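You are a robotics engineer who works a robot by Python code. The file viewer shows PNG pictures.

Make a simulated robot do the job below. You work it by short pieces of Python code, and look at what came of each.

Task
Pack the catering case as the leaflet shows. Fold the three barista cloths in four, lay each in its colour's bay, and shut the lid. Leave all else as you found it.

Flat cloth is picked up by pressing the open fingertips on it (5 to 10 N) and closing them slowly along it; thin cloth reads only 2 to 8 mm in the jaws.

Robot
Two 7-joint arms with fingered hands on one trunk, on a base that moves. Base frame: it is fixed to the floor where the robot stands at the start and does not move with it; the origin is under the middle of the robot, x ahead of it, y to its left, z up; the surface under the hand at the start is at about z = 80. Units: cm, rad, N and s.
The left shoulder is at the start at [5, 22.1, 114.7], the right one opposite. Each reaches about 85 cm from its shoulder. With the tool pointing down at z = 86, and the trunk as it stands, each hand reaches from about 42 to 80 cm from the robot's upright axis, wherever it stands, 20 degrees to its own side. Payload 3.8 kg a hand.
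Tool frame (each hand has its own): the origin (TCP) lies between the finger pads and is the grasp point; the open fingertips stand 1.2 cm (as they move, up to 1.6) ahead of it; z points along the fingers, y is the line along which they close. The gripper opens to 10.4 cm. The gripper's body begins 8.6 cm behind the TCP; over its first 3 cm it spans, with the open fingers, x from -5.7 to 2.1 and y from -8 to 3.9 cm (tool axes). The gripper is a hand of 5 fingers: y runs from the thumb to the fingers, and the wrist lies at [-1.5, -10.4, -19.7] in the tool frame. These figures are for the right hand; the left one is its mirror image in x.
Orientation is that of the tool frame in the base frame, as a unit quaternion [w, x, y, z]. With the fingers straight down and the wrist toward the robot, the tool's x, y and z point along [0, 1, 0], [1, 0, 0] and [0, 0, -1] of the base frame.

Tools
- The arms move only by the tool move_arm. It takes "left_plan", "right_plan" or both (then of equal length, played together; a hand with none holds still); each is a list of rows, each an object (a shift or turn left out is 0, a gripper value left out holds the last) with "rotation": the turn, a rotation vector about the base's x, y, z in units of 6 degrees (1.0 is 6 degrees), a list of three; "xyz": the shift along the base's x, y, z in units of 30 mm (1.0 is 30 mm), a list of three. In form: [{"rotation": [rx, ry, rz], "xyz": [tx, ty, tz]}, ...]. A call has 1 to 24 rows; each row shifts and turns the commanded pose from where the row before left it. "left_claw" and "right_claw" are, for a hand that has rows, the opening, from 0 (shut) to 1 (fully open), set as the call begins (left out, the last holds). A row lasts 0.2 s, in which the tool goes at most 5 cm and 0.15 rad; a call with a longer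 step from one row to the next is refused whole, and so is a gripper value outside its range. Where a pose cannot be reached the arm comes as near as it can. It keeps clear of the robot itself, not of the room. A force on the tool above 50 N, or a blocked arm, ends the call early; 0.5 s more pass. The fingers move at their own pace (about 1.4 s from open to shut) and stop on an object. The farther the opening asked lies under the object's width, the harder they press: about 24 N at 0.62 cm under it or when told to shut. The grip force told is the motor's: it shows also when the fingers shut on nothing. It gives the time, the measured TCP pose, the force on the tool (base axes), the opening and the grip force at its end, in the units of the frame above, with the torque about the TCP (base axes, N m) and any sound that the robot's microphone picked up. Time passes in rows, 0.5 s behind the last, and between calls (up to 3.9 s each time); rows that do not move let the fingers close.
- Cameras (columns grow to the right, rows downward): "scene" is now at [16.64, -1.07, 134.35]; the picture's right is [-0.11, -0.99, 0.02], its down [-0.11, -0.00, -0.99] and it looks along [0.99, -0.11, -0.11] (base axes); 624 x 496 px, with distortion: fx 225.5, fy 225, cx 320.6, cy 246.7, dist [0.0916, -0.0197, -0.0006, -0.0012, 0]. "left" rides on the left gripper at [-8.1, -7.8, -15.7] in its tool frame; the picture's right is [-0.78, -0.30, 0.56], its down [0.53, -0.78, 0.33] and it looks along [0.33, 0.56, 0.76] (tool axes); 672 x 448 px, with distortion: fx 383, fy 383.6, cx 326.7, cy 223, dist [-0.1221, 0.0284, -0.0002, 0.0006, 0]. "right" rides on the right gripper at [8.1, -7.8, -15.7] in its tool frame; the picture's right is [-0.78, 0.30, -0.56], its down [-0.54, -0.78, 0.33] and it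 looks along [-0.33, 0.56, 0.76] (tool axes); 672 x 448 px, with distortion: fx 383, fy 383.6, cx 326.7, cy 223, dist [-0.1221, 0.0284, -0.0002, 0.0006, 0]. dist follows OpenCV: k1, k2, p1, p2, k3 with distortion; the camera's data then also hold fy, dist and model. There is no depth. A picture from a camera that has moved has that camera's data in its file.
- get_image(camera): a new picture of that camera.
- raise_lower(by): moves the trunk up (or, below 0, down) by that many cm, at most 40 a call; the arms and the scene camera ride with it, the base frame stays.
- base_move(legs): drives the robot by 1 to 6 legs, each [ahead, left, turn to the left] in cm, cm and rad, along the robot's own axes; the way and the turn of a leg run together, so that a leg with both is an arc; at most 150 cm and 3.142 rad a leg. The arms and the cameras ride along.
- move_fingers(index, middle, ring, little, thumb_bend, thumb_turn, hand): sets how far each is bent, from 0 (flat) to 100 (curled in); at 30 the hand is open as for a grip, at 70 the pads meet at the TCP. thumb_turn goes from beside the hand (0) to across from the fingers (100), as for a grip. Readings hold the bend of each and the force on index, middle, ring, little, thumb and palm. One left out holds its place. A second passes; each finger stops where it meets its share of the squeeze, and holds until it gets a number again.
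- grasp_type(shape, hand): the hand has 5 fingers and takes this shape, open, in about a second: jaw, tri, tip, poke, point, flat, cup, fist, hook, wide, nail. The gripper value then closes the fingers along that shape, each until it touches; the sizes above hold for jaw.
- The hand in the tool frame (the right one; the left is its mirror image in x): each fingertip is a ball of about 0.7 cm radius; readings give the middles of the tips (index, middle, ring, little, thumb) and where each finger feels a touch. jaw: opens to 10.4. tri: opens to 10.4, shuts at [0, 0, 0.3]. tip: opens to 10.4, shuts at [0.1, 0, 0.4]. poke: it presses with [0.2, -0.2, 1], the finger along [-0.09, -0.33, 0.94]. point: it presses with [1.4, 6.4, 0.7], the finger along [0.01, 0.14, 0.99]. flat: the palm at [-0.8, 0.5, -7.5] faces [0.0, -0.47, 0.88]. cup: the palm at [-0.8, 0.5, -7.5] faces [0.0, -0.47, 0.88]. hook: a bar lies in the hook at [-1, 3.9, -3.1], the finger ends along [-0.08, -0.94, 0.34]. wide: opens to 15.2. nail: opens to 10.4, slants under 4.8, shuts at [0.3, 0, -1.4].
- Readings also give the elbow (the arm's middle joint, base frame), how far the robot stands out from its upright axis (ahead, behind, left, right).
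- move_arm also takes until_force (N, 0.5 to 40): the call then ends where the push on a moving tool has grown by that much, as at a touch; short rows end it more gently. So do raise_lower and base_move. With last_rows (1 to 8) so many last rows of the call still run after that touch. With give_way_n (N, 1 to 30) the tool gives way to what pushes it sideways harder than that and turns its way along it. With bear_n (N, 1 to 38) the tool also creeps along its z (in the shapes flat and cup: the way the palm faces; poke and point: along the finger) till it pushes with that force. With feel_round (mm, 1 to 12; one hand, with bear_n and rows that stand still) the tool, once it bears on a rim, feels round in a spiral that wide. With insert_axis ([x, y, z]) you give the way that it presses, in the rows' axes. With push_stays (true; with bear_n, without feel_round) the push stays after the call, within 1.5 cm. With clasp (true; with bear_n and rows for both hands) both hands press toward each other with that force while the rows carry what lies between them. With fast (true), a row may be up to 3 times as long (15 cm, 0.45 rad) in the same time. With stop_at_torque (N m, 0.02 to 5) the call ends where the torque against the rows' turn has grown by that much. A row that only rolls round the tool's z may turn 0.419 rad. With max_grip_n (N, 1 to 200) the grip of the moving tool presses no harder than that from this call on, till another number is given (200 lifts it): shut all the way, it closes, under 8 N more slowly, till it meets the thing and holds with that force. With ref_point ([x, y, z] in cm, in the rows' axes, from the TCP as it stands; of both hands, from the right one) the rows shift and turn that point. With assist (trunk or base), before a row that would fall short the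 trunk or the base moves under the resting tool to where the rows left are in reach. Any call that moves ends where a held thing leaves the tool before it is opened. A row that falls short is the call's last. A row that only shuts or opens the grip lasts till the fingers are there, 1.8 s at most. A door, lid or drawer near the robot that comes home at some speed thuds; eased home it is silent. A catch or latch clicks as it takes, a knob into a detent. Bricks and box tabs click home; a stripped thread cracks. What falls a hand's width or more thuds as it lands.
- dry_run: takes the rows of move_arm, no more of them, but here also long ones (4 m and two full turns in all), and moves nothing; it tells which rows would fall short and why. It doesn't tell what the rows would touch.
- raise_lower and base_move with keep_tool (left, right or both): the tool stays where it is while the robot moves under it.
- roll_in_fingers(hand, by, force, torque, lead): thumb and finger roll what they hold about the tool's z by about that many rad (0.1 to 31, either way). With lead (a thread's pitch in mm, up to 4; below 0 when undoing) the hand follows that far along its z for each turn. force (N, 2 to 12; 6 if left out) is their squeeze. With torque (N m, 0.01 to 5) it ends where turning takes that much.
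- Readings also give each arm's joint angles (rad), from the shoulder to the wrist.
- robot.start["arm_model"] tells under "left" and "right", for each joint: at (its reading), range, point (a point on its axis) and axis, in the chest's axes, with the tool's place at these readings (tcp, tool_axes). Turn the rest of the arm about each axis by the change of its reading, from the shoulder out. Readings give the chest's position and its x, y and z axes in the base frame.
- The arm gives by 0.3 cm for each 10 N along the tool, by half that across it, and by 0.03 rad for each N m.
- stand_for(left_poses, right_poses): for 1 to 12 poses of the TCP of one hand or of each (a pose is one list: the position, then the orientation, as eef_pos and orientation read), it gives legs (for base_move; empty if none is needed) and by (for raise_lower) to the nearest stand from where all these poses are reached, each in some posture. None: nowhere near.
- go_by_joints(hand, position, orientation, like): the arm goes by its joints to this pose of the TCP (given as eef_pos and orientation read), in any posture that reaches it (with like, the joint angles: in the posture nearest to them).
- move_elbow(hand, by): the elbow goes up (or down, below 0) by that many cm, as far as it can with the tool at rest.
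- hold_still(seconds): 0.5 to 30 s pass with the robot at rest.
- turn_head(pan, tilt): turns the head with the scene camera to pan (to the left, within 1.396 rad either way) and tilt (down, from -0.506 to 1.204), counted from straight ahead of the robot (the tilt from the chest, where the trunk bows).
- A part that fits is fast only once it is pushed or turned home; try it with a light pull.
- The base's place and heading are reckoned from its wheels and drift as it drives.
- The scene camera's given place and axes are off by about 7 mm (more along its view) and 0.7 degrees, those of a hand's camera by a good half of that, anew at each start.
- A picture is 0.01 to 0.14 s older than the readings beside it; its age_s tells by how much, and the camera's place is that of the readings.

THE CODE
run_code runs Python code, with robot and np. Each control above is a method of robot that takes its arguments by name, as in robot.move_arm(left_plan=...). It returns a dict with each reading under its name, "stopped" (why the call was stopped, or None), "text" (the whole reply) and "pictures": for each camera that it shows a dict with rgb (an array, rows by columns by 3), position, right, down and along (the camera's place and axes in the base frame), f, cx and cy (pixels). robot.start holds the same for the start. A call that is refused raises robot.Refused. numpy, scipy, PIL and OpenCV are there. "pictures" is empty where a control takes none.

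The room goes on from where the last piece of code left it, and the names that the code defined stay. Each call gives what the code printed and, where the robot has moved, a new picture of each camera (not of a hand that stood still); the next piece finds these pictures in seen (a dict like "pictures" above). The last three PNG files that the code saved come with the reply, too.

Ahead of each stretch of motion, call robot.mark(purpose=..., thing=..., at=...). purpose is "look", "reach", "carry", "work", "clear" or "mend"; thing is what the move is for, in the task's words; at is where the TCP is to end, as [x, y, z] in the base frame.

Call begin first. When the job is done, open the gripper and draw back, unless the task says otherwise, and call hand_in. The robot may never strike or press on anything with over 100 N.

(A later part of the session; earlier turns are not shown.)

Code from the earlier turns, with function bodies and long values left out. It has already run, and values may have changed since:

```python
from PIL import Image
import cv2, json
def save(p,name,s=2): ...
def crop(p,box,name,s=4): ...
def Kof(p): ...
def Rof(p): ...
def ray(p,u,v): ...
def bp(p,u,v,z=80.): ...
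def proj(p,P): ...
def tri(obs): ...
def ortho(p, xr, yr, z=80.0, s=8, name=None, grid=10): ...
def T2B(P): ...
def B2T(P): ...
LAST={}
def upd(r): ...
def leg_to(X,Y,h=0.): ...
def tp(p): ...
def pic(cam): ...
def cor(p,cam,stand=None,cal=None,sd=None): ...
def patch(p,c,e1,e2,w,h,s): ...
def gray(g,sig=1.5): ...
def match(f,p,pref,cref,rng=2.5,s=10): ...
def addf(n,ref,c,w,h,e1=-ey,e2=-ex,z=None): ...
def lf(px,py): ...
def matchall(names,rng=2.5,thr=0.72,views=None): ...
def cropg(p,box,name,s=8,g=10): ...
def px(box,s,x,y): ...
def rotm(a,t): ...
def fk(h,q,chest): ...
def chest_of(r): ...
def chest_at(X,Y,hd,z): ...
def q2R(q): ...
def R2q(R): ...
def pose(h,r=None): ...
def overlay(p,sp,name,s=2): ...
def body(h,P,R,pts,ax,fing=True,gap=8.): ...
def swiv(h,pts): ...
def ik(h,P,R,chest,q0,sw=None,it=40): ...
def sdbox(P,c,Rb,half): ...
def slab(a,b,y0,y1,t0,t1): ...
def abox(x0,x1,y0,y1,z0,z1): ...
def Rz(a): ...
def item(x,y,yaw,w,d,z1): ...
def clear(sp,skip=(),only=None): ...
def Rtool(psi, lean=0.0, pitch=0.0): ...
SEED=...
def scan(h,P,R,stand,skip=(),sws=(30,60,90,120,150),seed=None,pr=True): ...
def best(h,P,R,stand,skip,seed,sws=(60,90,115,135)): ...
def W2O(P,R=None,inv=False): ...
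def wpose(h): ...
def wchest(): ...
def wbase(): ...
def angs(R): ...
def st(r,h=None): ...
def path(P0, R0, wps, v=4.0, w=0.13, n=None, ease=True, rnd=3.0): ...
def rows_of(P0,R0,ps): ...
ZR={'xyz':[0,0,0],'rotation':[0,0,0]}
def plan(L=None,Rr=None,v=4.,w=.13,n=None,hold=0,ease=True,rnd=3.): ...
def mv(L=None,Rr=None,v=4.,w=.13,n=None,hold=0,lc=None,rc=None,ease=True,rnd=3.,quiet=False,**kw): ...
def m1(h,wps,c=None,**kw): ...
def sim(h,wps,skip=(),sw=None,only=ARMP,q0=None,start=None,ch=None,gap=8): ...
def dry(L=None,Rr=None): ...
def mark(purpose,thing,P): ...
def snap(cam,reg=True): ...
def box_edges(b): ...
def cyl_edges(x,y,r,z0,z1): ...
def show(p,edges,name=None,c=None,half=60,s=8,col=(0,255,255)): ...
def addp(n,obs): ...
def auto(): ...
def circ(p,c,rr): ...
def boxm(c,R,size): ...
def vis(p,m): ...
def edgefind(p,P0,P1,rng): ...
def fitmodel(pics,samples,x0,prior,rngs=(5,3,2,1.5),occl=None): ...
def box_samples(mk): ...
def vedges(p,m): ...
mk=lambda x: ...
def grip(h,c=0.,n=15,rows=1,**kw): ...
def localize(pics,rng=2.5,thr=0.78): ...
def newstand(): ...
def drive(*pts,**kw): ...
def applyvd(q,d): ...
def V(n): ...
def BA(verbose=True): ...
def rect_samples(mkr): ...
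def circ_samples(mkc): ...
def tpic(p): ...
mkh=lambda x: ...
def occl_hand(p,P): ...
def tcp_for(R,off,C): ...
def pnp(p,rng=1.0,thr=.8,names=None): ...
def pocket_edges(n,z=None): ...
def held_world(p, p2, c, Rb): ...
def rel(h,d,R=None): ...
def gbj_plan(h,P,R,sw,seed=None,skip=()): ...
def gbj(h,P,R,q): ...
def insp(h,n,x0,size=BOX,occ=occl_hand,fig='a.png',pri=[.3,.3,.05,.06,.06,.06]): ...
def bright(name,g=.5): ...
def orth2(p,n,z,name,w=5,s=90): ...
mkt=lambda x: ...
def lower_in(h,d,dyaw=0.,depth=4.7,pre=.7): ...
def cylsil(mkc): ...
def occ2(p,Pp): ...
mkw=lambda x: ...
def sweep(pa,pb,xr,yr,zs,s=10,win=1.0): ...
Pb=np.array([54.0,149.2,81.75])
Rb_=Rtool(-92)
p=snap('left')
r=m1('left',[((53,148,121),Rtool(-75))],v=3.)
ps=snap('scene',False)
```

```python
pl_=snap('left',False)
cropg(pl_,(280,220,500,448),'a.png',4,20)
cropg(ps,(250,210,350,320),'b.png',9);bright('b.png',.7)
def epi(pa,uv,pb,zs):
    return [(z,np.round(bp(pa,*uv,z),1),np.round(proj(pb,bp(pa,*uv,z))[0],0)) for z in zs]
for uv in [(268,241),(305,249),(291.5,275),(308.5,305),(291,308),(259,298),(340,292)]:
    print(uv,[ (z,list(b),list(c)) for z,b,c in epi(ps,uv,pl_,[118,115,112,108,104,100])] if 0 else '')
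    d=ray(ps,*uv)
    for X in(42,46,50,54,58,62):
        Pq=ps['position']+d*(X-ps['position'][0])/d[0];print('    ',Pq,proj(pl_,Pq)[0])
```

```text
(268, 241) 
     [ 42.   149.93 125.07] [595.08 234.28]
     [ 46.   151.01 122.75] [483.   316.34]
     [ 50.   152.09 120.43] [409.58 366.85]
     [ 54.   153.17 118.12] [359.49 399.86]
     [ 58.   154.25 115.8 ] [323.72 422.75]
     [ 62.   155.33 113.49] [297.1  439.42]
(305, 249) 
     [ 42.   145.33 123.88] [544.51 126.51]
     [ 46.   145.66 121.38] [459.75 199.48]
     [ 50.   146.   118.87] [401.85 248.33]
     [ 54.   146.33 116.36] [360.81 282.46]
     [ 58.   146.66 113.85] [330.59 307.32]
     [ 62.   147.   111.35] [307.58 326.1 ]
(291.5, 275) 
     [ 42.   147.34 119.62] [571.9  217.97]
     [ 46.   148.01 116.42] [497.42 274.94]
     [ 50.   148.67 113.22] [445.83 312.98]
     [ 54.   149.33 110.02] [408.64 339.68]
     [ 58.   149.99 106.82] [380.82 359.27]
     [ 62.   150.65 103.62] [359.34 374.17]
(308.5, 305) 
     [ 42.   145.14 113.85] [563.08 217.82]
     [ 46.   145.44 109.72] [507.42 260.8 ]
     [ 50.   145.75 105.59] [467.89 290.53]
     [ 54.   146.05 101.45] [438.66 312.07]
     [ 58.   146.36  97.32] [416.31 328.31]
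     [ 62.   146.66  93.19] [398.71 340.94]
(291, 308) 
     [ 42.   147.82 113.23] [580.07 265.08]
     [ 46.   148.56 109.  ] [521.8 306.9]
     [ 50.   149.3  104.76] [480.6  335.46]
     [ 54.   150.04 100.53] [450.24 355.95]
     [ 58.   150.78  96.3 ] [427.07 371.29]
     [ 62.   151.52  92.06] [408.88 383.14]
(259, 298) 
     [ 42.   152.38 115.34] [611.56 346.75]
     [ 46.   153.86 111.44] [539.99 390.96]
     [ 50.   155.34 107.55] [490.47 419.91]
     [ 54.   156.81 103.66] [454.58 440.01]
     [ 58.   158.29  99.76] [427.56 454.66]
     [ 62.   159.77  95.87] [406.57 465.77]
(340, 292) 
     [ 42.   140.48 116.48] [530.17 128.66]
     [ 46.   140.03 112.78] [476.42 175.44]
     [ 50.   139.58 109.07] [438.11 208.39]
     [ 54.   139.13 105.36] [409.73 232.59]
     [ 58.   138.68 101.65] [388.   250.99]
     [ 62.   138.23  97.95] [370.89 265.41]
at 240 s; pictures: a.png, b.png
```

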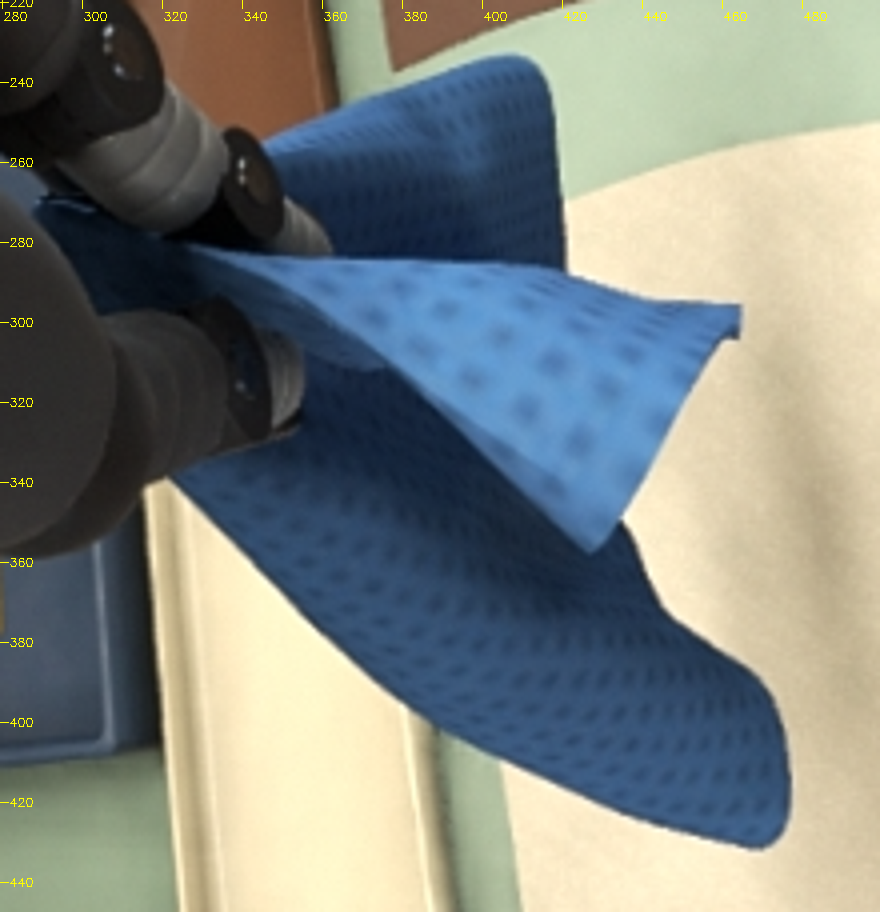

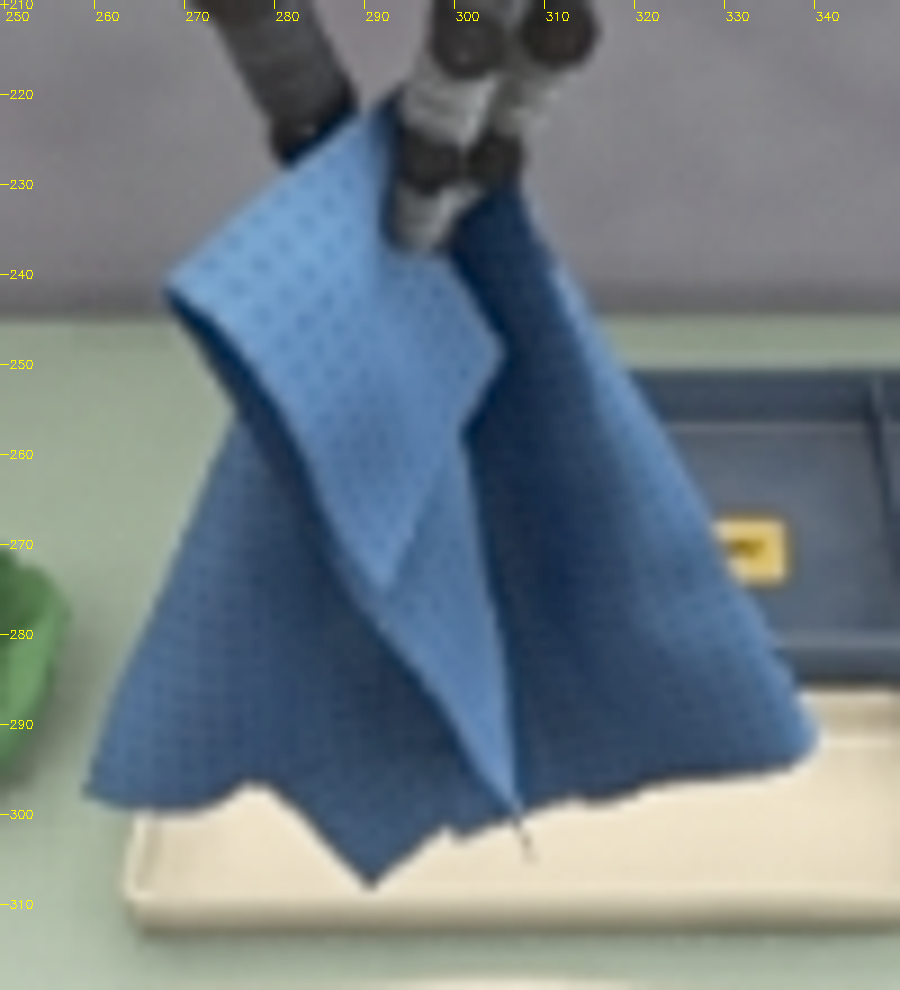

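```python
mark('work','blue cloth',(54,150,128))
r=m1('left',[((54,150,128),Rtool(5))],v=3.,w=.11,hold=4)
ps=snap('scene',False);pl_=snap('left',False);pr=snap('right',False)
cropg(ps,(240,160,350,290),'a.png',8);bright('a.png',.7)
for lean in(90,120,-120):
  Rh=Rtool(0,lean);print(lean,Rh[:,2])
  if Rh[1,2]>0:
    for sd in (np.array(LAST['right_joint angles']),SEED['right'][1]):
        scan('right',(54,140,110),Rh,(4.2,144.1,-.016,124.8),(),(20,45,70),sd)
```

```text
t 244.3 stopped: None | base [  4.24 144.1   -0.02] chest [  2.7 143.7 124.8]
  left [ 54.07 149.78 127.95] [ 5.1 -0.1 -0.1] F [-0.8  0.1 -0.3] gap 0.0 grip 20.3 ff [0.0, 0.0, 0.0, 0.1, 0.0, 0.0] 
     q [ 2.52  0.51 -1.98  1.68  1.74 -1.33  1.18] sw 123 clr (51.0, 'hand', 'table')
  > left joints allow a turn about the tool's z of: [2.443, -1.571]
  > stops so far: 1
90 [ 0.  1. -0.]
   (20, np.True_, (21.0, 'fore', 'table'), array([ 0.2 ,  0.3 , -0.15,  1.94, -1.71,  0.78, -2.5 ]), 0.5, 20)
   (45, np.True_, (23.2, 'fore', 'table'), array([ 0.32,  0.67, -0.43,  1.94, -1.43,  0.44, -2.5 ]), 0.5, 45)
   (70, 'no', np.float64(0.1))
   (20, np.True_, (21.0, 'fore', 'table'), array([ 0.2 ,  0.3 , -0.15,  1.94,  1.43, -0.78,  0.64]), 0.57, 20)
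   (45, np.True_, (23.2, 'fore', 'table'), array([ 0.32,  0.67, -0.43,  1.94,  1.71, -0.44,  0.64]), 0.57, 45)
   (70, np.True_, (23.0, 'wrist', 'table'), array([ 0.66,  0.97, -0.9 ,  1.94,  2.63, -0.15, -0.02]), 0.24, 70)
120 [0.   0.87 0.5 ]
   (20, 'no', np.float64(0.3))
   (45, 'no', np.float64(0.8))
   (70, 'no', np.float64(1.3))
   (20, np.True_, (13.6, 'wrist', 'table'), array([ 0.15,  0.27, -0.28,  1.73,  2.37, -0.59, -0.02]), 0.49, 20)
   (45, 'no', np.float64(0.1))
   (70, 'no', np.float64(0.5))
-120 [ 0.   -0.87  0.5 ]
at 246 s; pictures: scene, left, a.png
```

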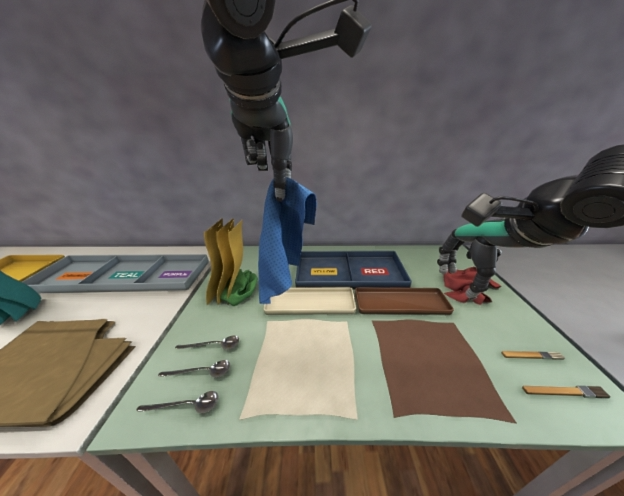

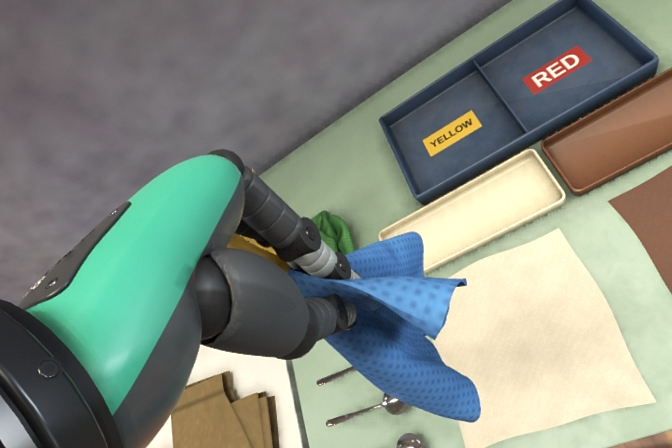

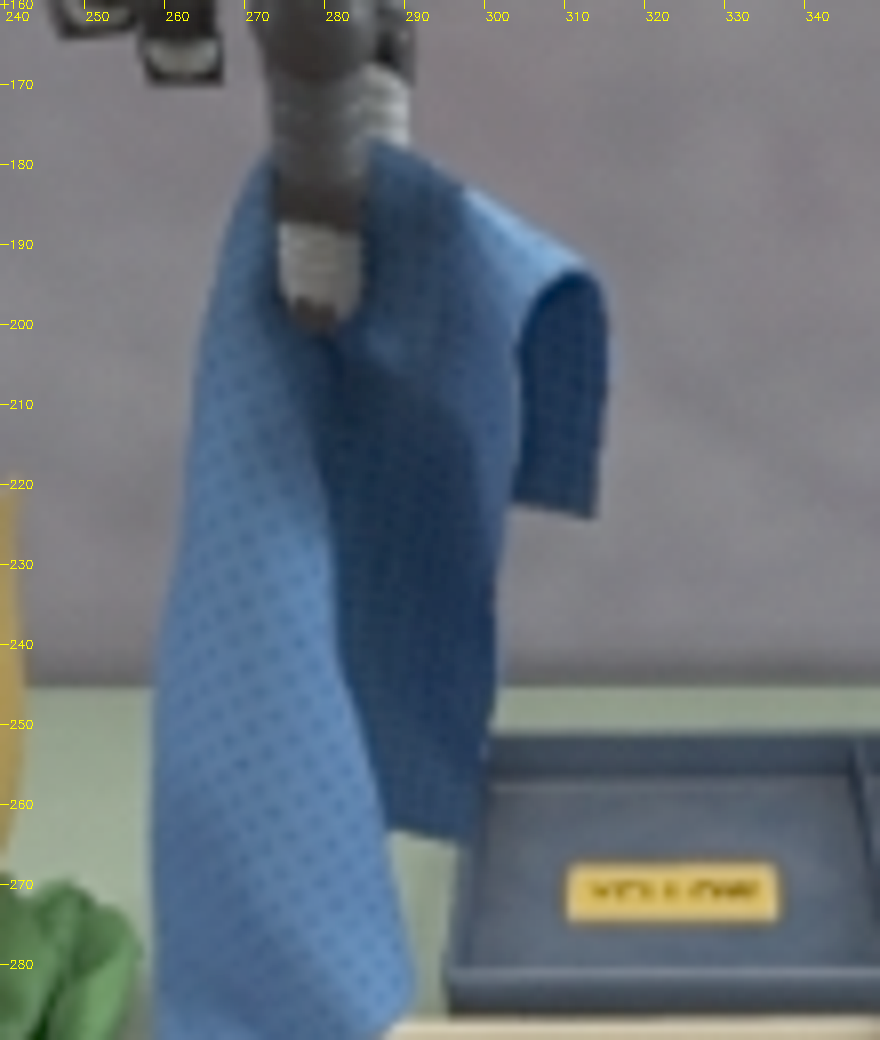

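```python
def epiline(pa,uv,pb,box,name,s=5,rng=(25,75),step=2,axis=0,vals=None):
    im=cropg(pb,box,None,s,20);im=(255*(im/255)**.7).astype(np.uint8)
    for k,u in enumerate(uv):
        d=ray(pa,*u);col=[(255,255,0),(255,0,0),(0,255,0),(255,0,255)][k%4]
        for X in (vals if vals is not None else range(40,70,2)):
            Pq=pa['position']+d*(X-pa['position'][axis])/d[axis];q=(proj(pb,Pq)[0]-box[:2]+.5)*s
            if abs(q).max()<5000: cv2.circle(im,tuple(int(a) for a in q),2,col,-1);cv2.putText(im,'%g'%X,(int(q[0])+3,int(q[1])-3),0,.4,col,1)
    Image.fromarray(im).save(name)
epiline(ps,[(314,224.3),(297,265),(312,193)],pl_,(340,220,500,400),'a.png',6)
```

```text
at 246 s; pictures: a.png
```

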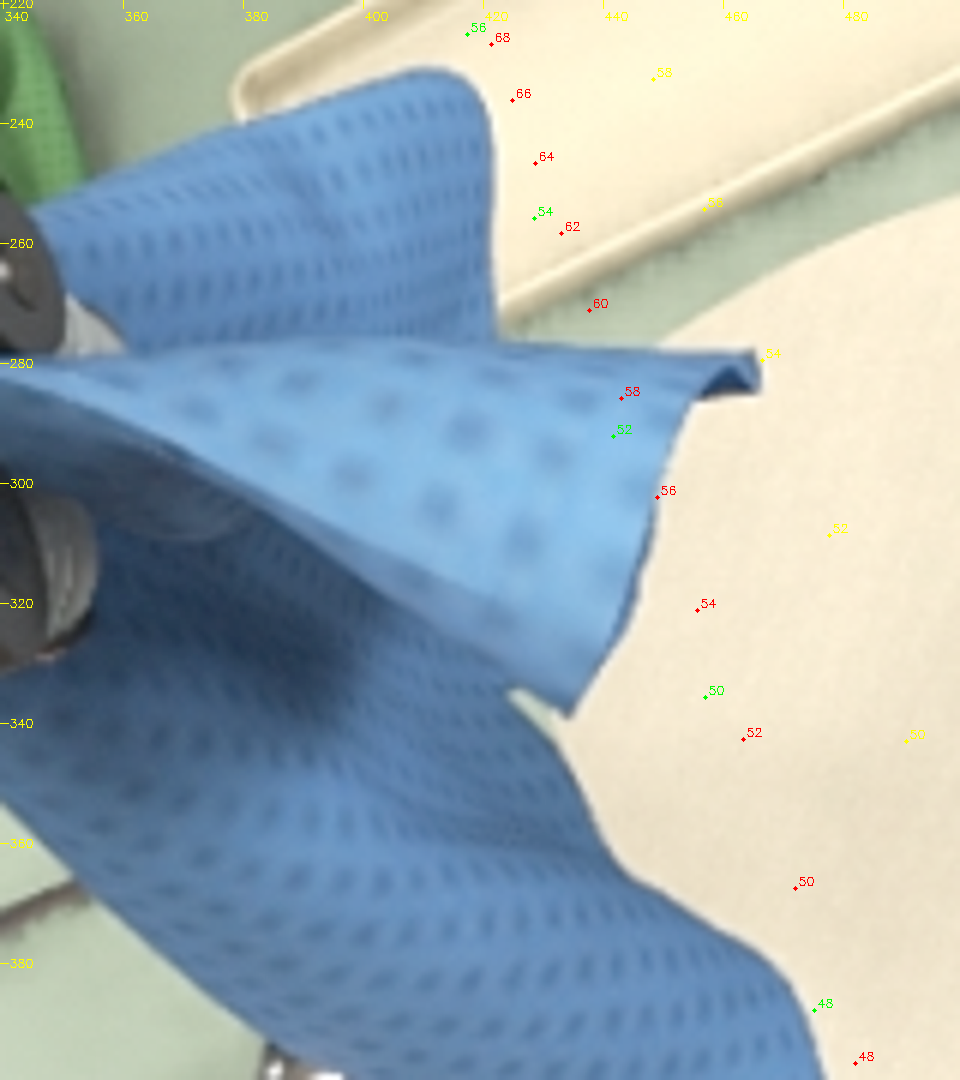

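```python
Rh=Rtool(0,90);P1=np.array([55.5,136,113.])
q=gbj_plan('right',P1,Rh,35)
q0=np.array(LAST['right_joint angles'])
for t in np.linspace(0,1,5): F=fk('right',q0+(q-q0)*t,wchest());print(F[0],F[1][:,2])
mark('reach','corner of the blue cloth',(56,148.5,113))
gbj('right',P1,Rh,q)
ps=snap('scene',False);pr=snap('right',False)
save(pr,'a.png');cropg(ps,(240,160,400,320),'b.png',6);bright('b.png',.7)
```

```text
gbj right q [ 0.31  0.54 -0.22  1.89 -1.5   0.68 -2.47] err 0.0 0.0 clr (23.5, 'fore', 'table') mid [ 50.62 137.46 112.23]
[ 50.14 118.3  112.72] [-0.01  0.   -1.  ]
[ 50.8  129.2  111.39] [-0.07  0.29 -0.95]
[ 50.62 137.46 112.23] [-0.16  0.62 -0.76]
[ 52.02 140.25 114.04] [-0.18  0.89 -0.41]
[ 55.5 136.  113. ] [-0.  1.  0.]
t 249.2 stopped: None | base [  4.24 144.1   -0.02] chest [  2.7 143.7 124.7]
  right [ 55.54 135.94 112.95] [ -0.2 -89.7   0.1] F [-0.1 -0.5 -0.3] gap 5.22 grip 0.0 ff [0.0, 0.0, 0.0, 0.0, 0.0, 0.0] 
     q [ 1.19  1.13 -1.45  1.89 -2.51 -0.25 -0.91] sw 89 clr (26.8, 'wrist', 'table')
  > stops so far: 1
at 250 s; pictures: scene, right, a.png, b.png
```

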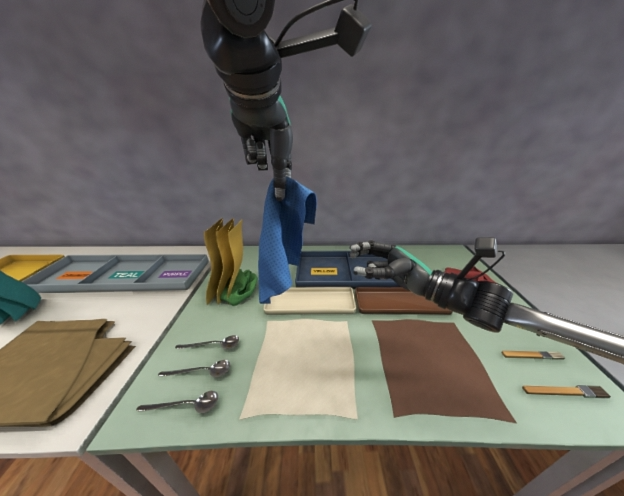

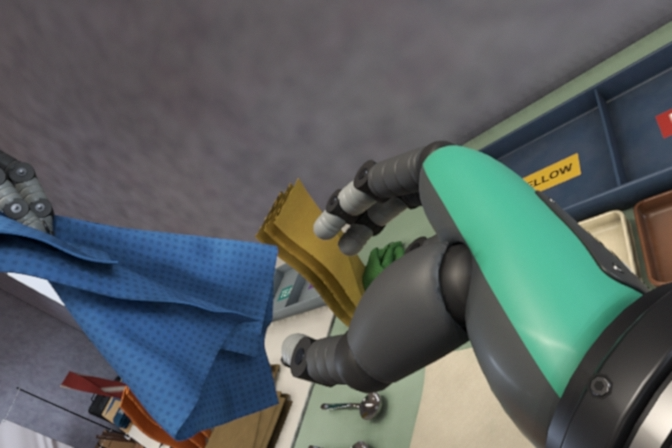

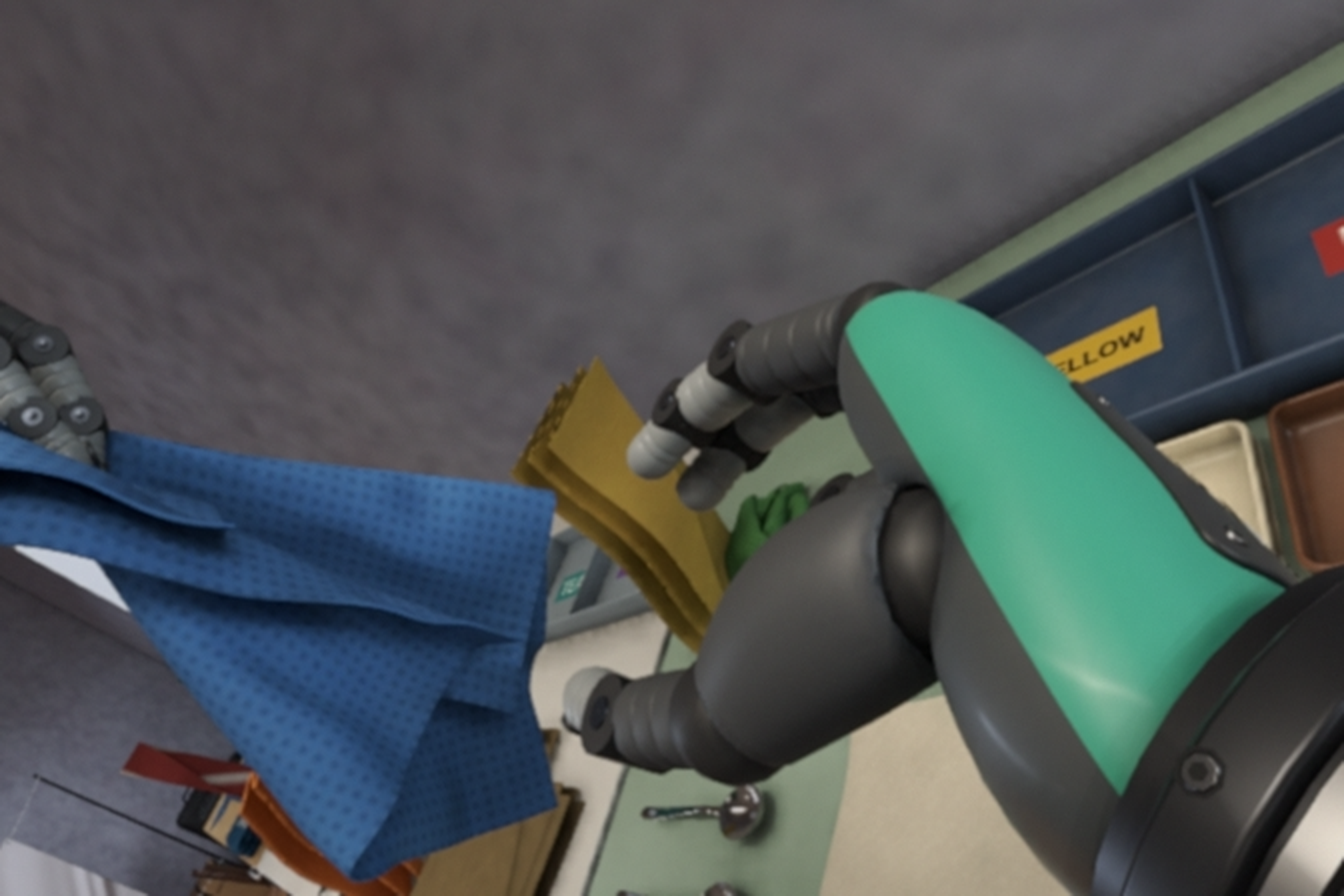

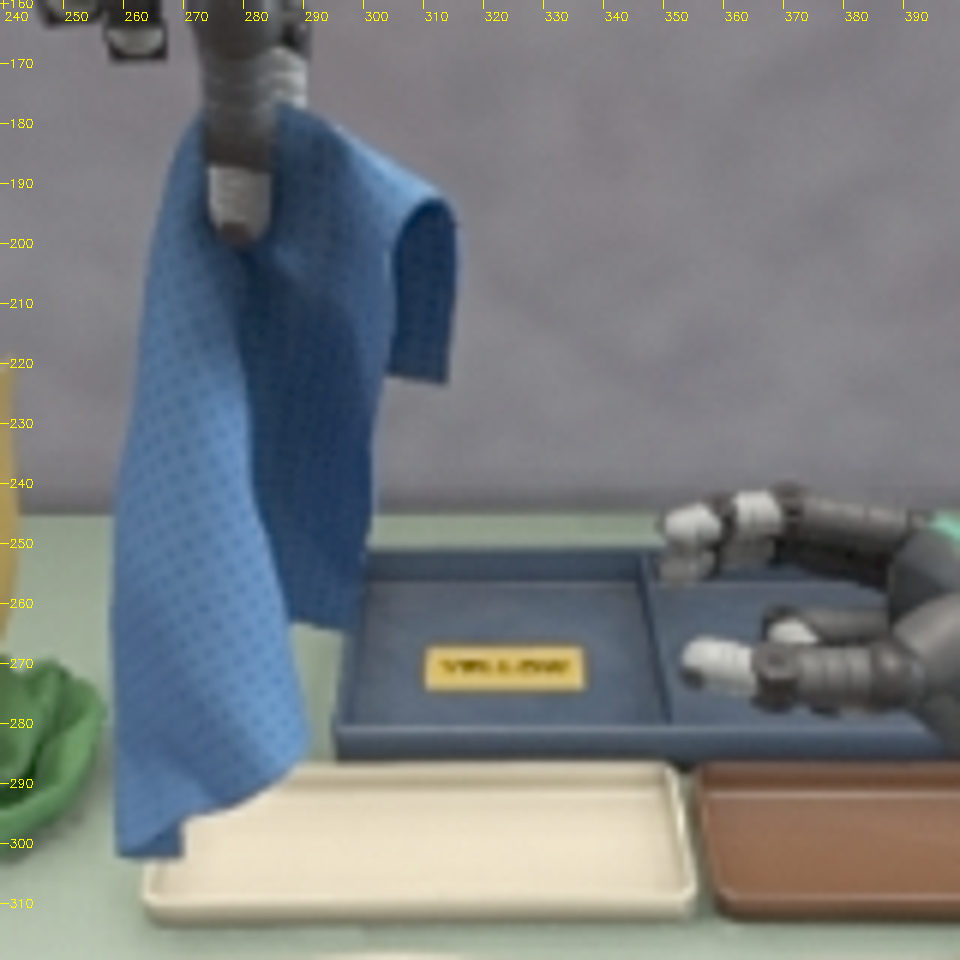

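```python
print(tri([(ps,296.5,264.5),(pr,259,320)]),tri([(ps,313.7,223),(pr,117,262.5)]))
epiline(ps,[(296.7,264.5),(300,248),(302,232),(288,263)],pr,(120,230,300,400),'a.png',6,vals=range(48,64,1))
print(wpose('right')[0],LAST['right_fingertips'])
```

```text
(array([ 56.43, 148.48, 111.12]), [array([-0. , -0.2]), array([0.3, 0.5])]) (array([ 53.87, 144.57, 122.05]), [array([-0. ,  0.1]), array([-0.1, -0.2])])
[ 55.54 135.94 112.95] [[0.9, 3.16, 0.35], [-0.95, 3.34, 0.43], [-2.45, -0.68, -5.64], [-3.7, -0.85, -6.17], [0.02, -3.45, 0.37]]
at 250 s; pictures: a.png
```

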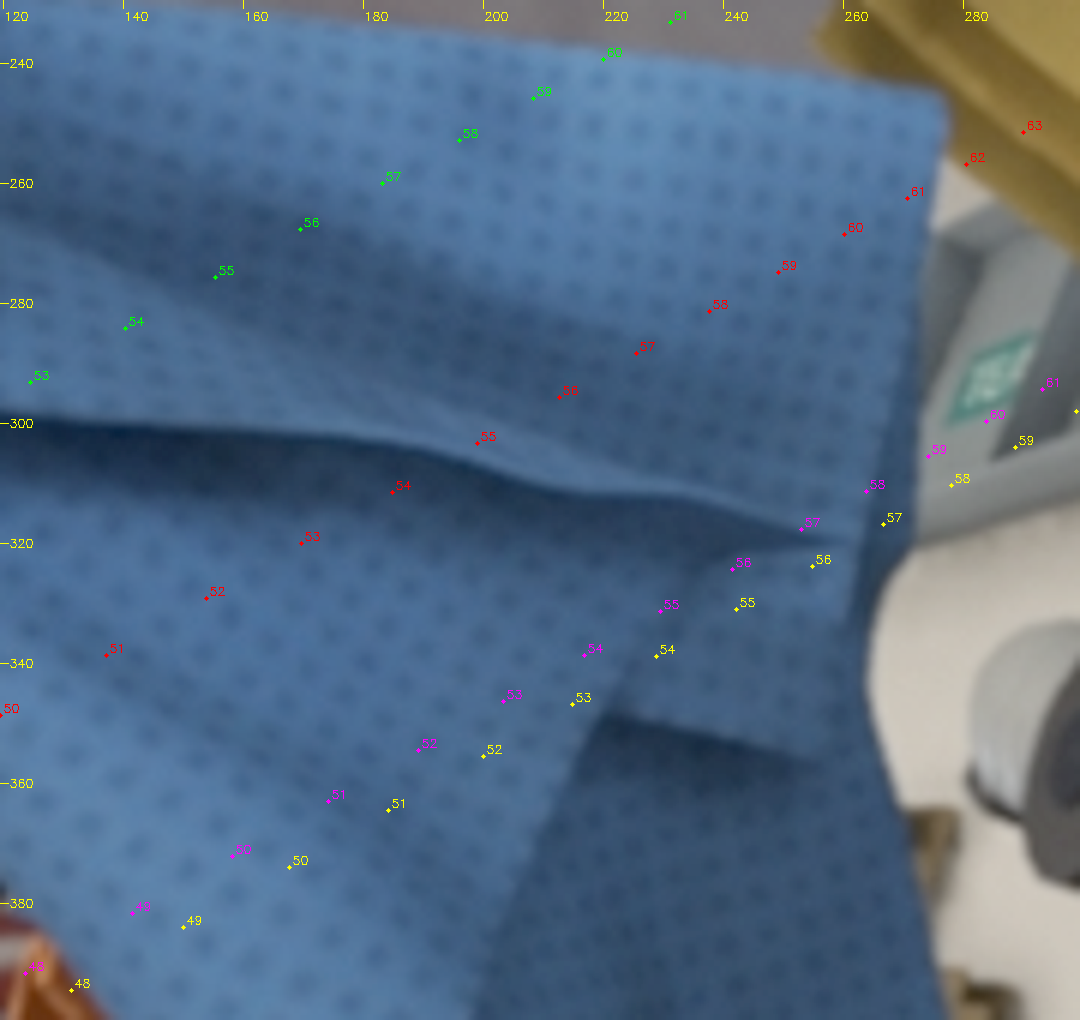

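```python
Pq=np.array([56.05,149.3,112.7])
m1('right',[(Pq-[0,4,0],Rh),(Pq,Rh)],c=0.4,v=2.5)
p0=snap('right',False)
r=grip('right',n=20,rows=3)
pr=snap('right',False);ps=snap('scene',False)
Image.fromarray(np.hstack([cropg(p0,(200,180,400,400),None,3,20),cropg(pr,(200,180,400,400),None,3,20)])).save('a.png');cropg(ps,(240,160,400,320),'b.png',6);bright('b.png',.7)
```

```text
t 257.1 stopped: None | base [  4.24 144.1   -0.02] chest [  2.7 143.7 124.7]
  right [ 56.01 149.23 112.83] [  0.3 -89.9   0.1] F [-0.7  0.9  0.1] gap 4.17 grip 0.0 ff [0.0, 0.0, 0.0, 0.0, 0.0, 0.1] 
     q [ 0.92  0.72 -1.12  1.84 -2.5   0.09 -1.15] sw 66 clr (26.9, 'elbow', 'table')
  > right joints allow a turn about the tool's z of: [3.665, -2.618]
  > stops so far: 1
t 260.4 stopped: None | base [  4.24 144.1   -0.02] chest [  2.7 143.7 124.7]
  right [ 56.   149.22 112.84] [  0.3 -89.9   0.1] F [-0.5 -0.9  0.6] gap 0.0 grip 19.8 ff [0.0, 0.0, 0.0, 0.0, 0.0, 0.0] 
     q [ 0.92  0.72 -1.12  1.84 -2.5   0.09 -1.15] sw 66 clr (26.9, 'elbow', 'table')
  > right joints allow a turn about the tool's z of: [3.665, -2.618]
  > stops so far: 1
  tips [[0.68, 0.35, 0.34], [-1.05, 0.07, 0.47], [-2.48, -0.82, -5.76], [-3.6, -0.84, -6.53], [0.01, -0.5, 0.39]]
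at 262 s; pictures: scene, right, a.png, b.png
```

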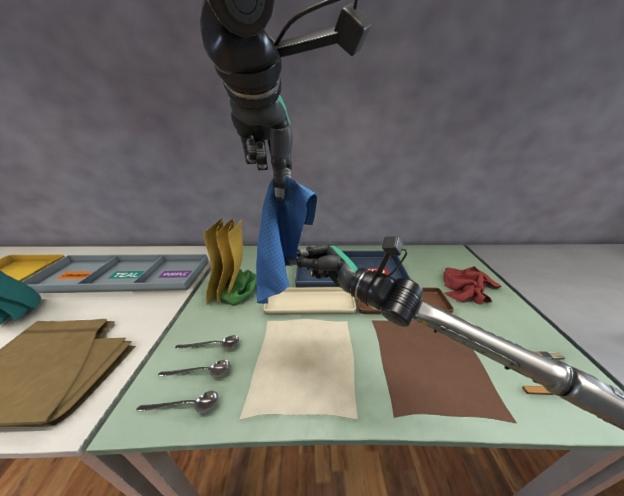

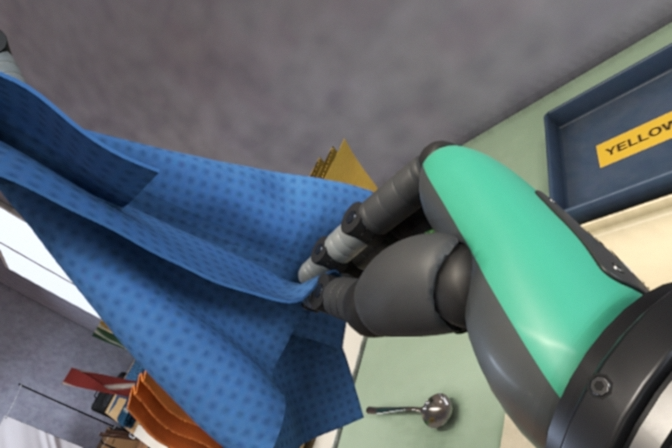

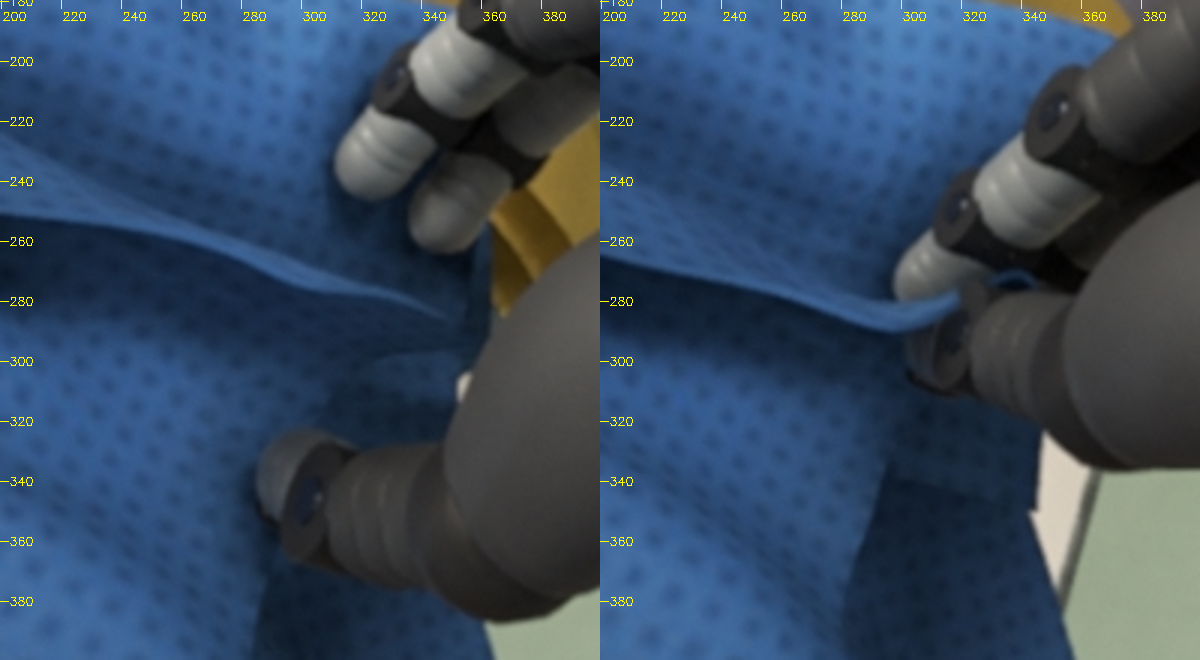

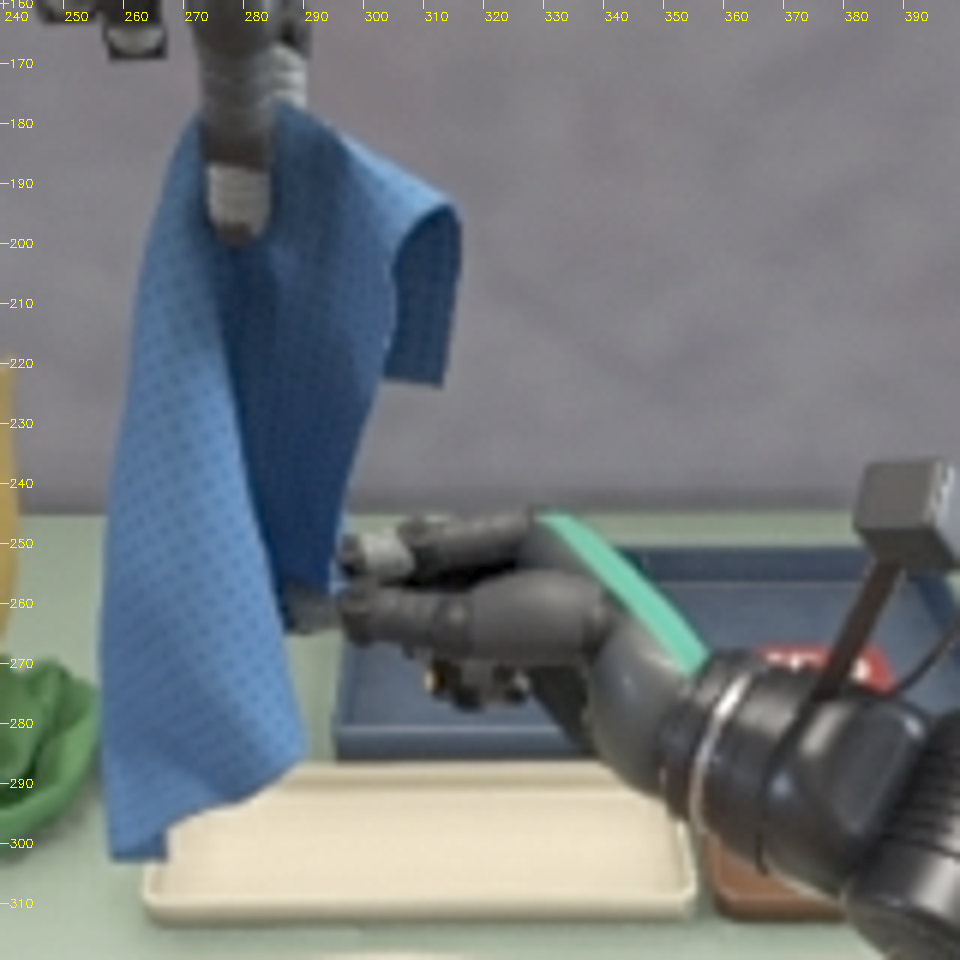

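```python
wp=[((56,143,115),Rtool(0,75)),((55.5,138,121),Rtool(0,55)),((55,136,129),Rtool(0,35))]
dry(Rr=wp)
mark('work','blue cloth',(55,136,129))
m1('right',wp,v=2.5,w=.1)
pr=snap('right',False);ps=snap('scene',False)
cropg(ps,(220,120,420,320),'b.png',5);bright('b.png',.7)
```

```text
every row is in reach
right fingertips at the last pose, as now bent (base frame): [[15.5, 144.8, 129.1], [15.6, 143.5, 128.1], [16.6, 138.2, 133.0], [16.8, 137.0, 132.6], [14.8, 144.0, 128.7]]
t 265.3 stopped: None | base [  4.24 144.1   -0.02] chest [  2.7 143.7 124.7]
  right [ 55.12 136.07 128.84] [  0.2 -35.1  -0. ] F [0.2 0.7 0.9] gap 0.0 grip 19.9 ff [0.1, 0.1, 0.0, 0.1, 0.0, 0.1] 
     q [ 2.33  0.89 -1.85  1.8  -1.3   0.91 -1.99] sw 102 clr (49.8, 'hand', 'table')
  > right joints allow a turn about the tool's z of: [2.094, -0.698]
  > stops so far: 1
at 267 s; pictures: scene, right, b.png
```

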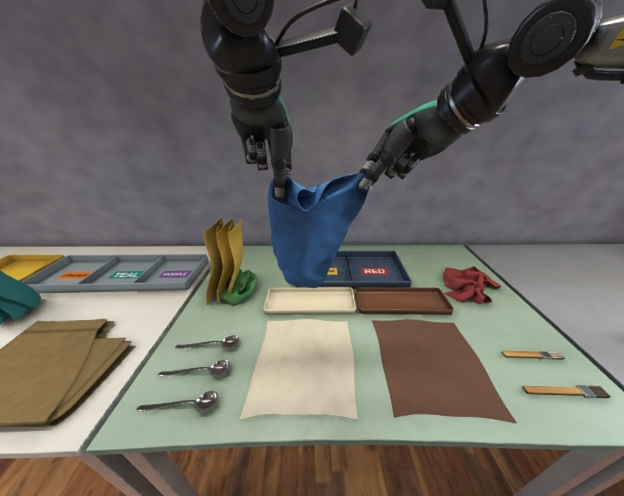

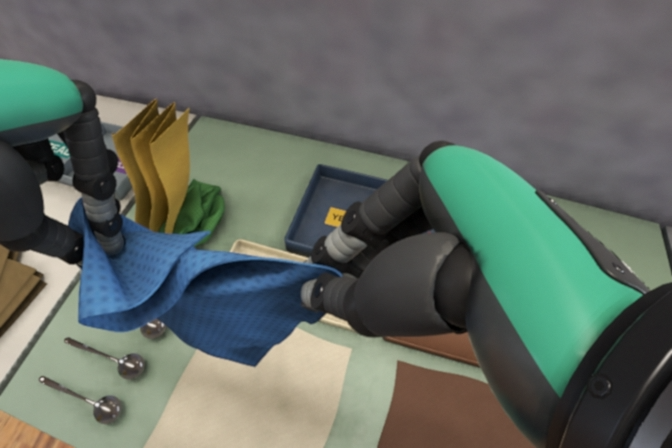

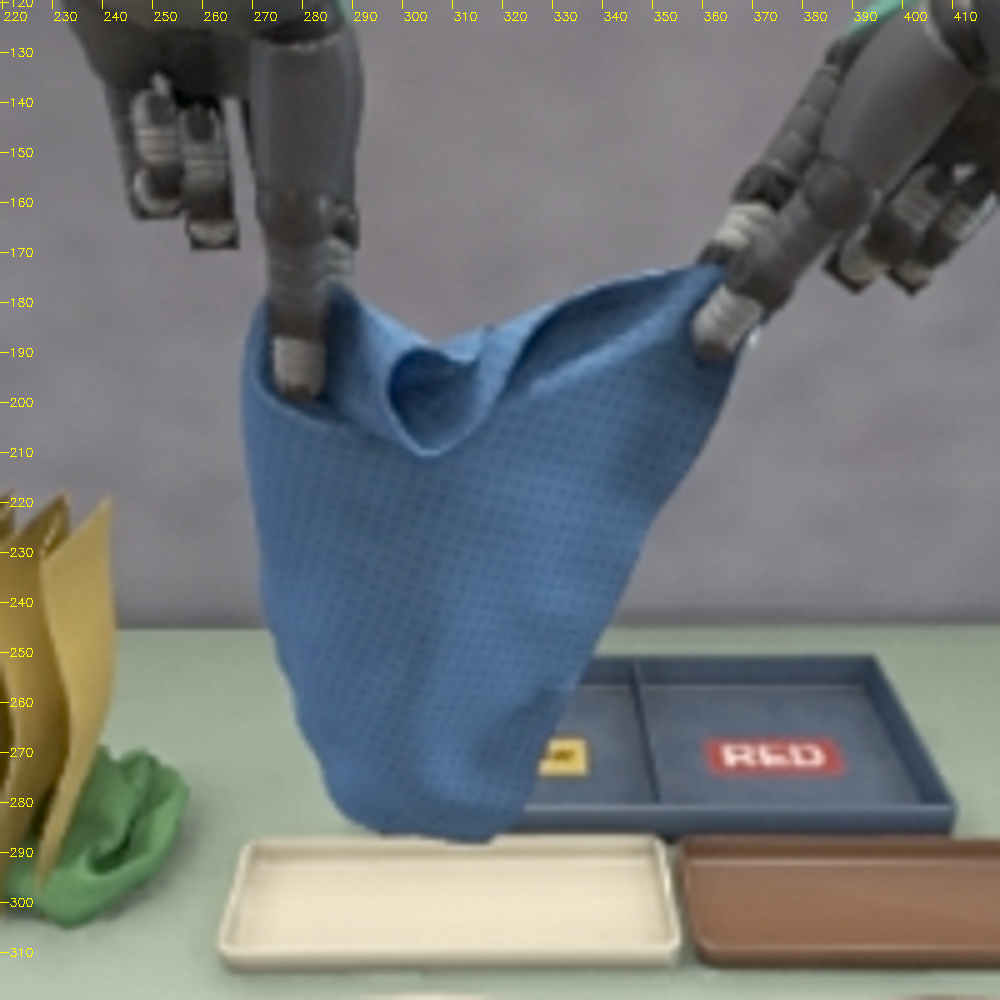

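```python
mark('reach','second corner of the blue cloth',(55,150,108))
r=robot.move_arm(left_plan=[ZR],left_claw=0.5);st(r,'left')
wl=[((54,158,130),Rtool(0,-20)),((54,166,120),Rtool(0,-55)),((54,164,109),Rtool(0,-88))]
wr=[((55,136,130),Rtool(0,30)),((55,138,131),Rtool(0,15)),((55,140,131),Rtool(0,5))]
dry(L=wl,Rr=wr)
mv(L=wl,Rr=wr,v=3.5,w=.12,hold=4)
pr=snap('right',False);ps=snap('scene',False);pl_=snap('left',False)
cropg(ps,(240,140,420,360),'b.png',5);bright('b.png',.7)
```

```text
t 267.7 stopped: None | base [  4.24 144.1   -0.02] chest [  2.7 143.7 124.7]
  left [ 54.11 149.78 128.04] [ 5.1 -0.1 -0.1] F [ 0.8 -0.2 -0.5] gap 5.17 grip 0.0 ff [0.1, 0.0, 0.1, 0.0, 0.0, 0.0] 
     q [ 2.52  0.51 -1.98  1.68  1.74 -1.33  1.18] sw 123 clr (51.1, 'hand', 'table')
  > left joints allow a turn about the tool's z of: [2.443, -1.571]
  > stops so far: 1
every row is in reach
left fingertips at the last pose, as now bent (base frame): [[9.7, 170.8, 109.9], [9.7, 170.9, 108.2], [4.1, 175.5, 106.7], [3.8, 176.1, 105.5], [3.2, 169.0, 109.0]]
right fingertips at the last pose, as now bent (base frame): [[14.4, 148.5, 130.8], [14.5, 146.8, 130.7], [14.6, 144.6, 137.5], [14.8, 143.4, 137.8], [13.7, 147.6, 130.8]]
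t 273.9 stopped: None | base [  4.24 144.1   -0.02] chest [  2.7 143.7 124.6]
  left [ 53.94 164.17 109.04] [ 0.  88.2 -0.1] F [ 0.1 -0.5  1.2] gap 5.19 grip 0.1 ff [0.0, 0.0, 0.1, 0.0, 0.0, 0.0] 
     q [ 0.08  0.9  -0.06  1.78  2.31 -0.72  0.18] sw 58 clr (22.8, 'wrist', 'table')
  right [ 55.1  140.2  131.16] [-0.2 -4.9  0.2] F [-0.7 -0.1 -0.3] gap 0.0 grip 19.8 ff [0.0, 0.0, 0.1, 0.0, 0.0, 0.0] 
     q [ 2.47  0.45 -1.88  1.54 -1.34  1.29 -2.07] sw 120 clr (52.7, 'upper', 'table')
  > left joints allow a turn about the tool's z of: [1.92, -2.618]
  > right joints allow a turn about the tool's z of: [1.396, -0.698]
  > stops so far: 1
at 275 s; pictures: scene, right, left, b.png
```

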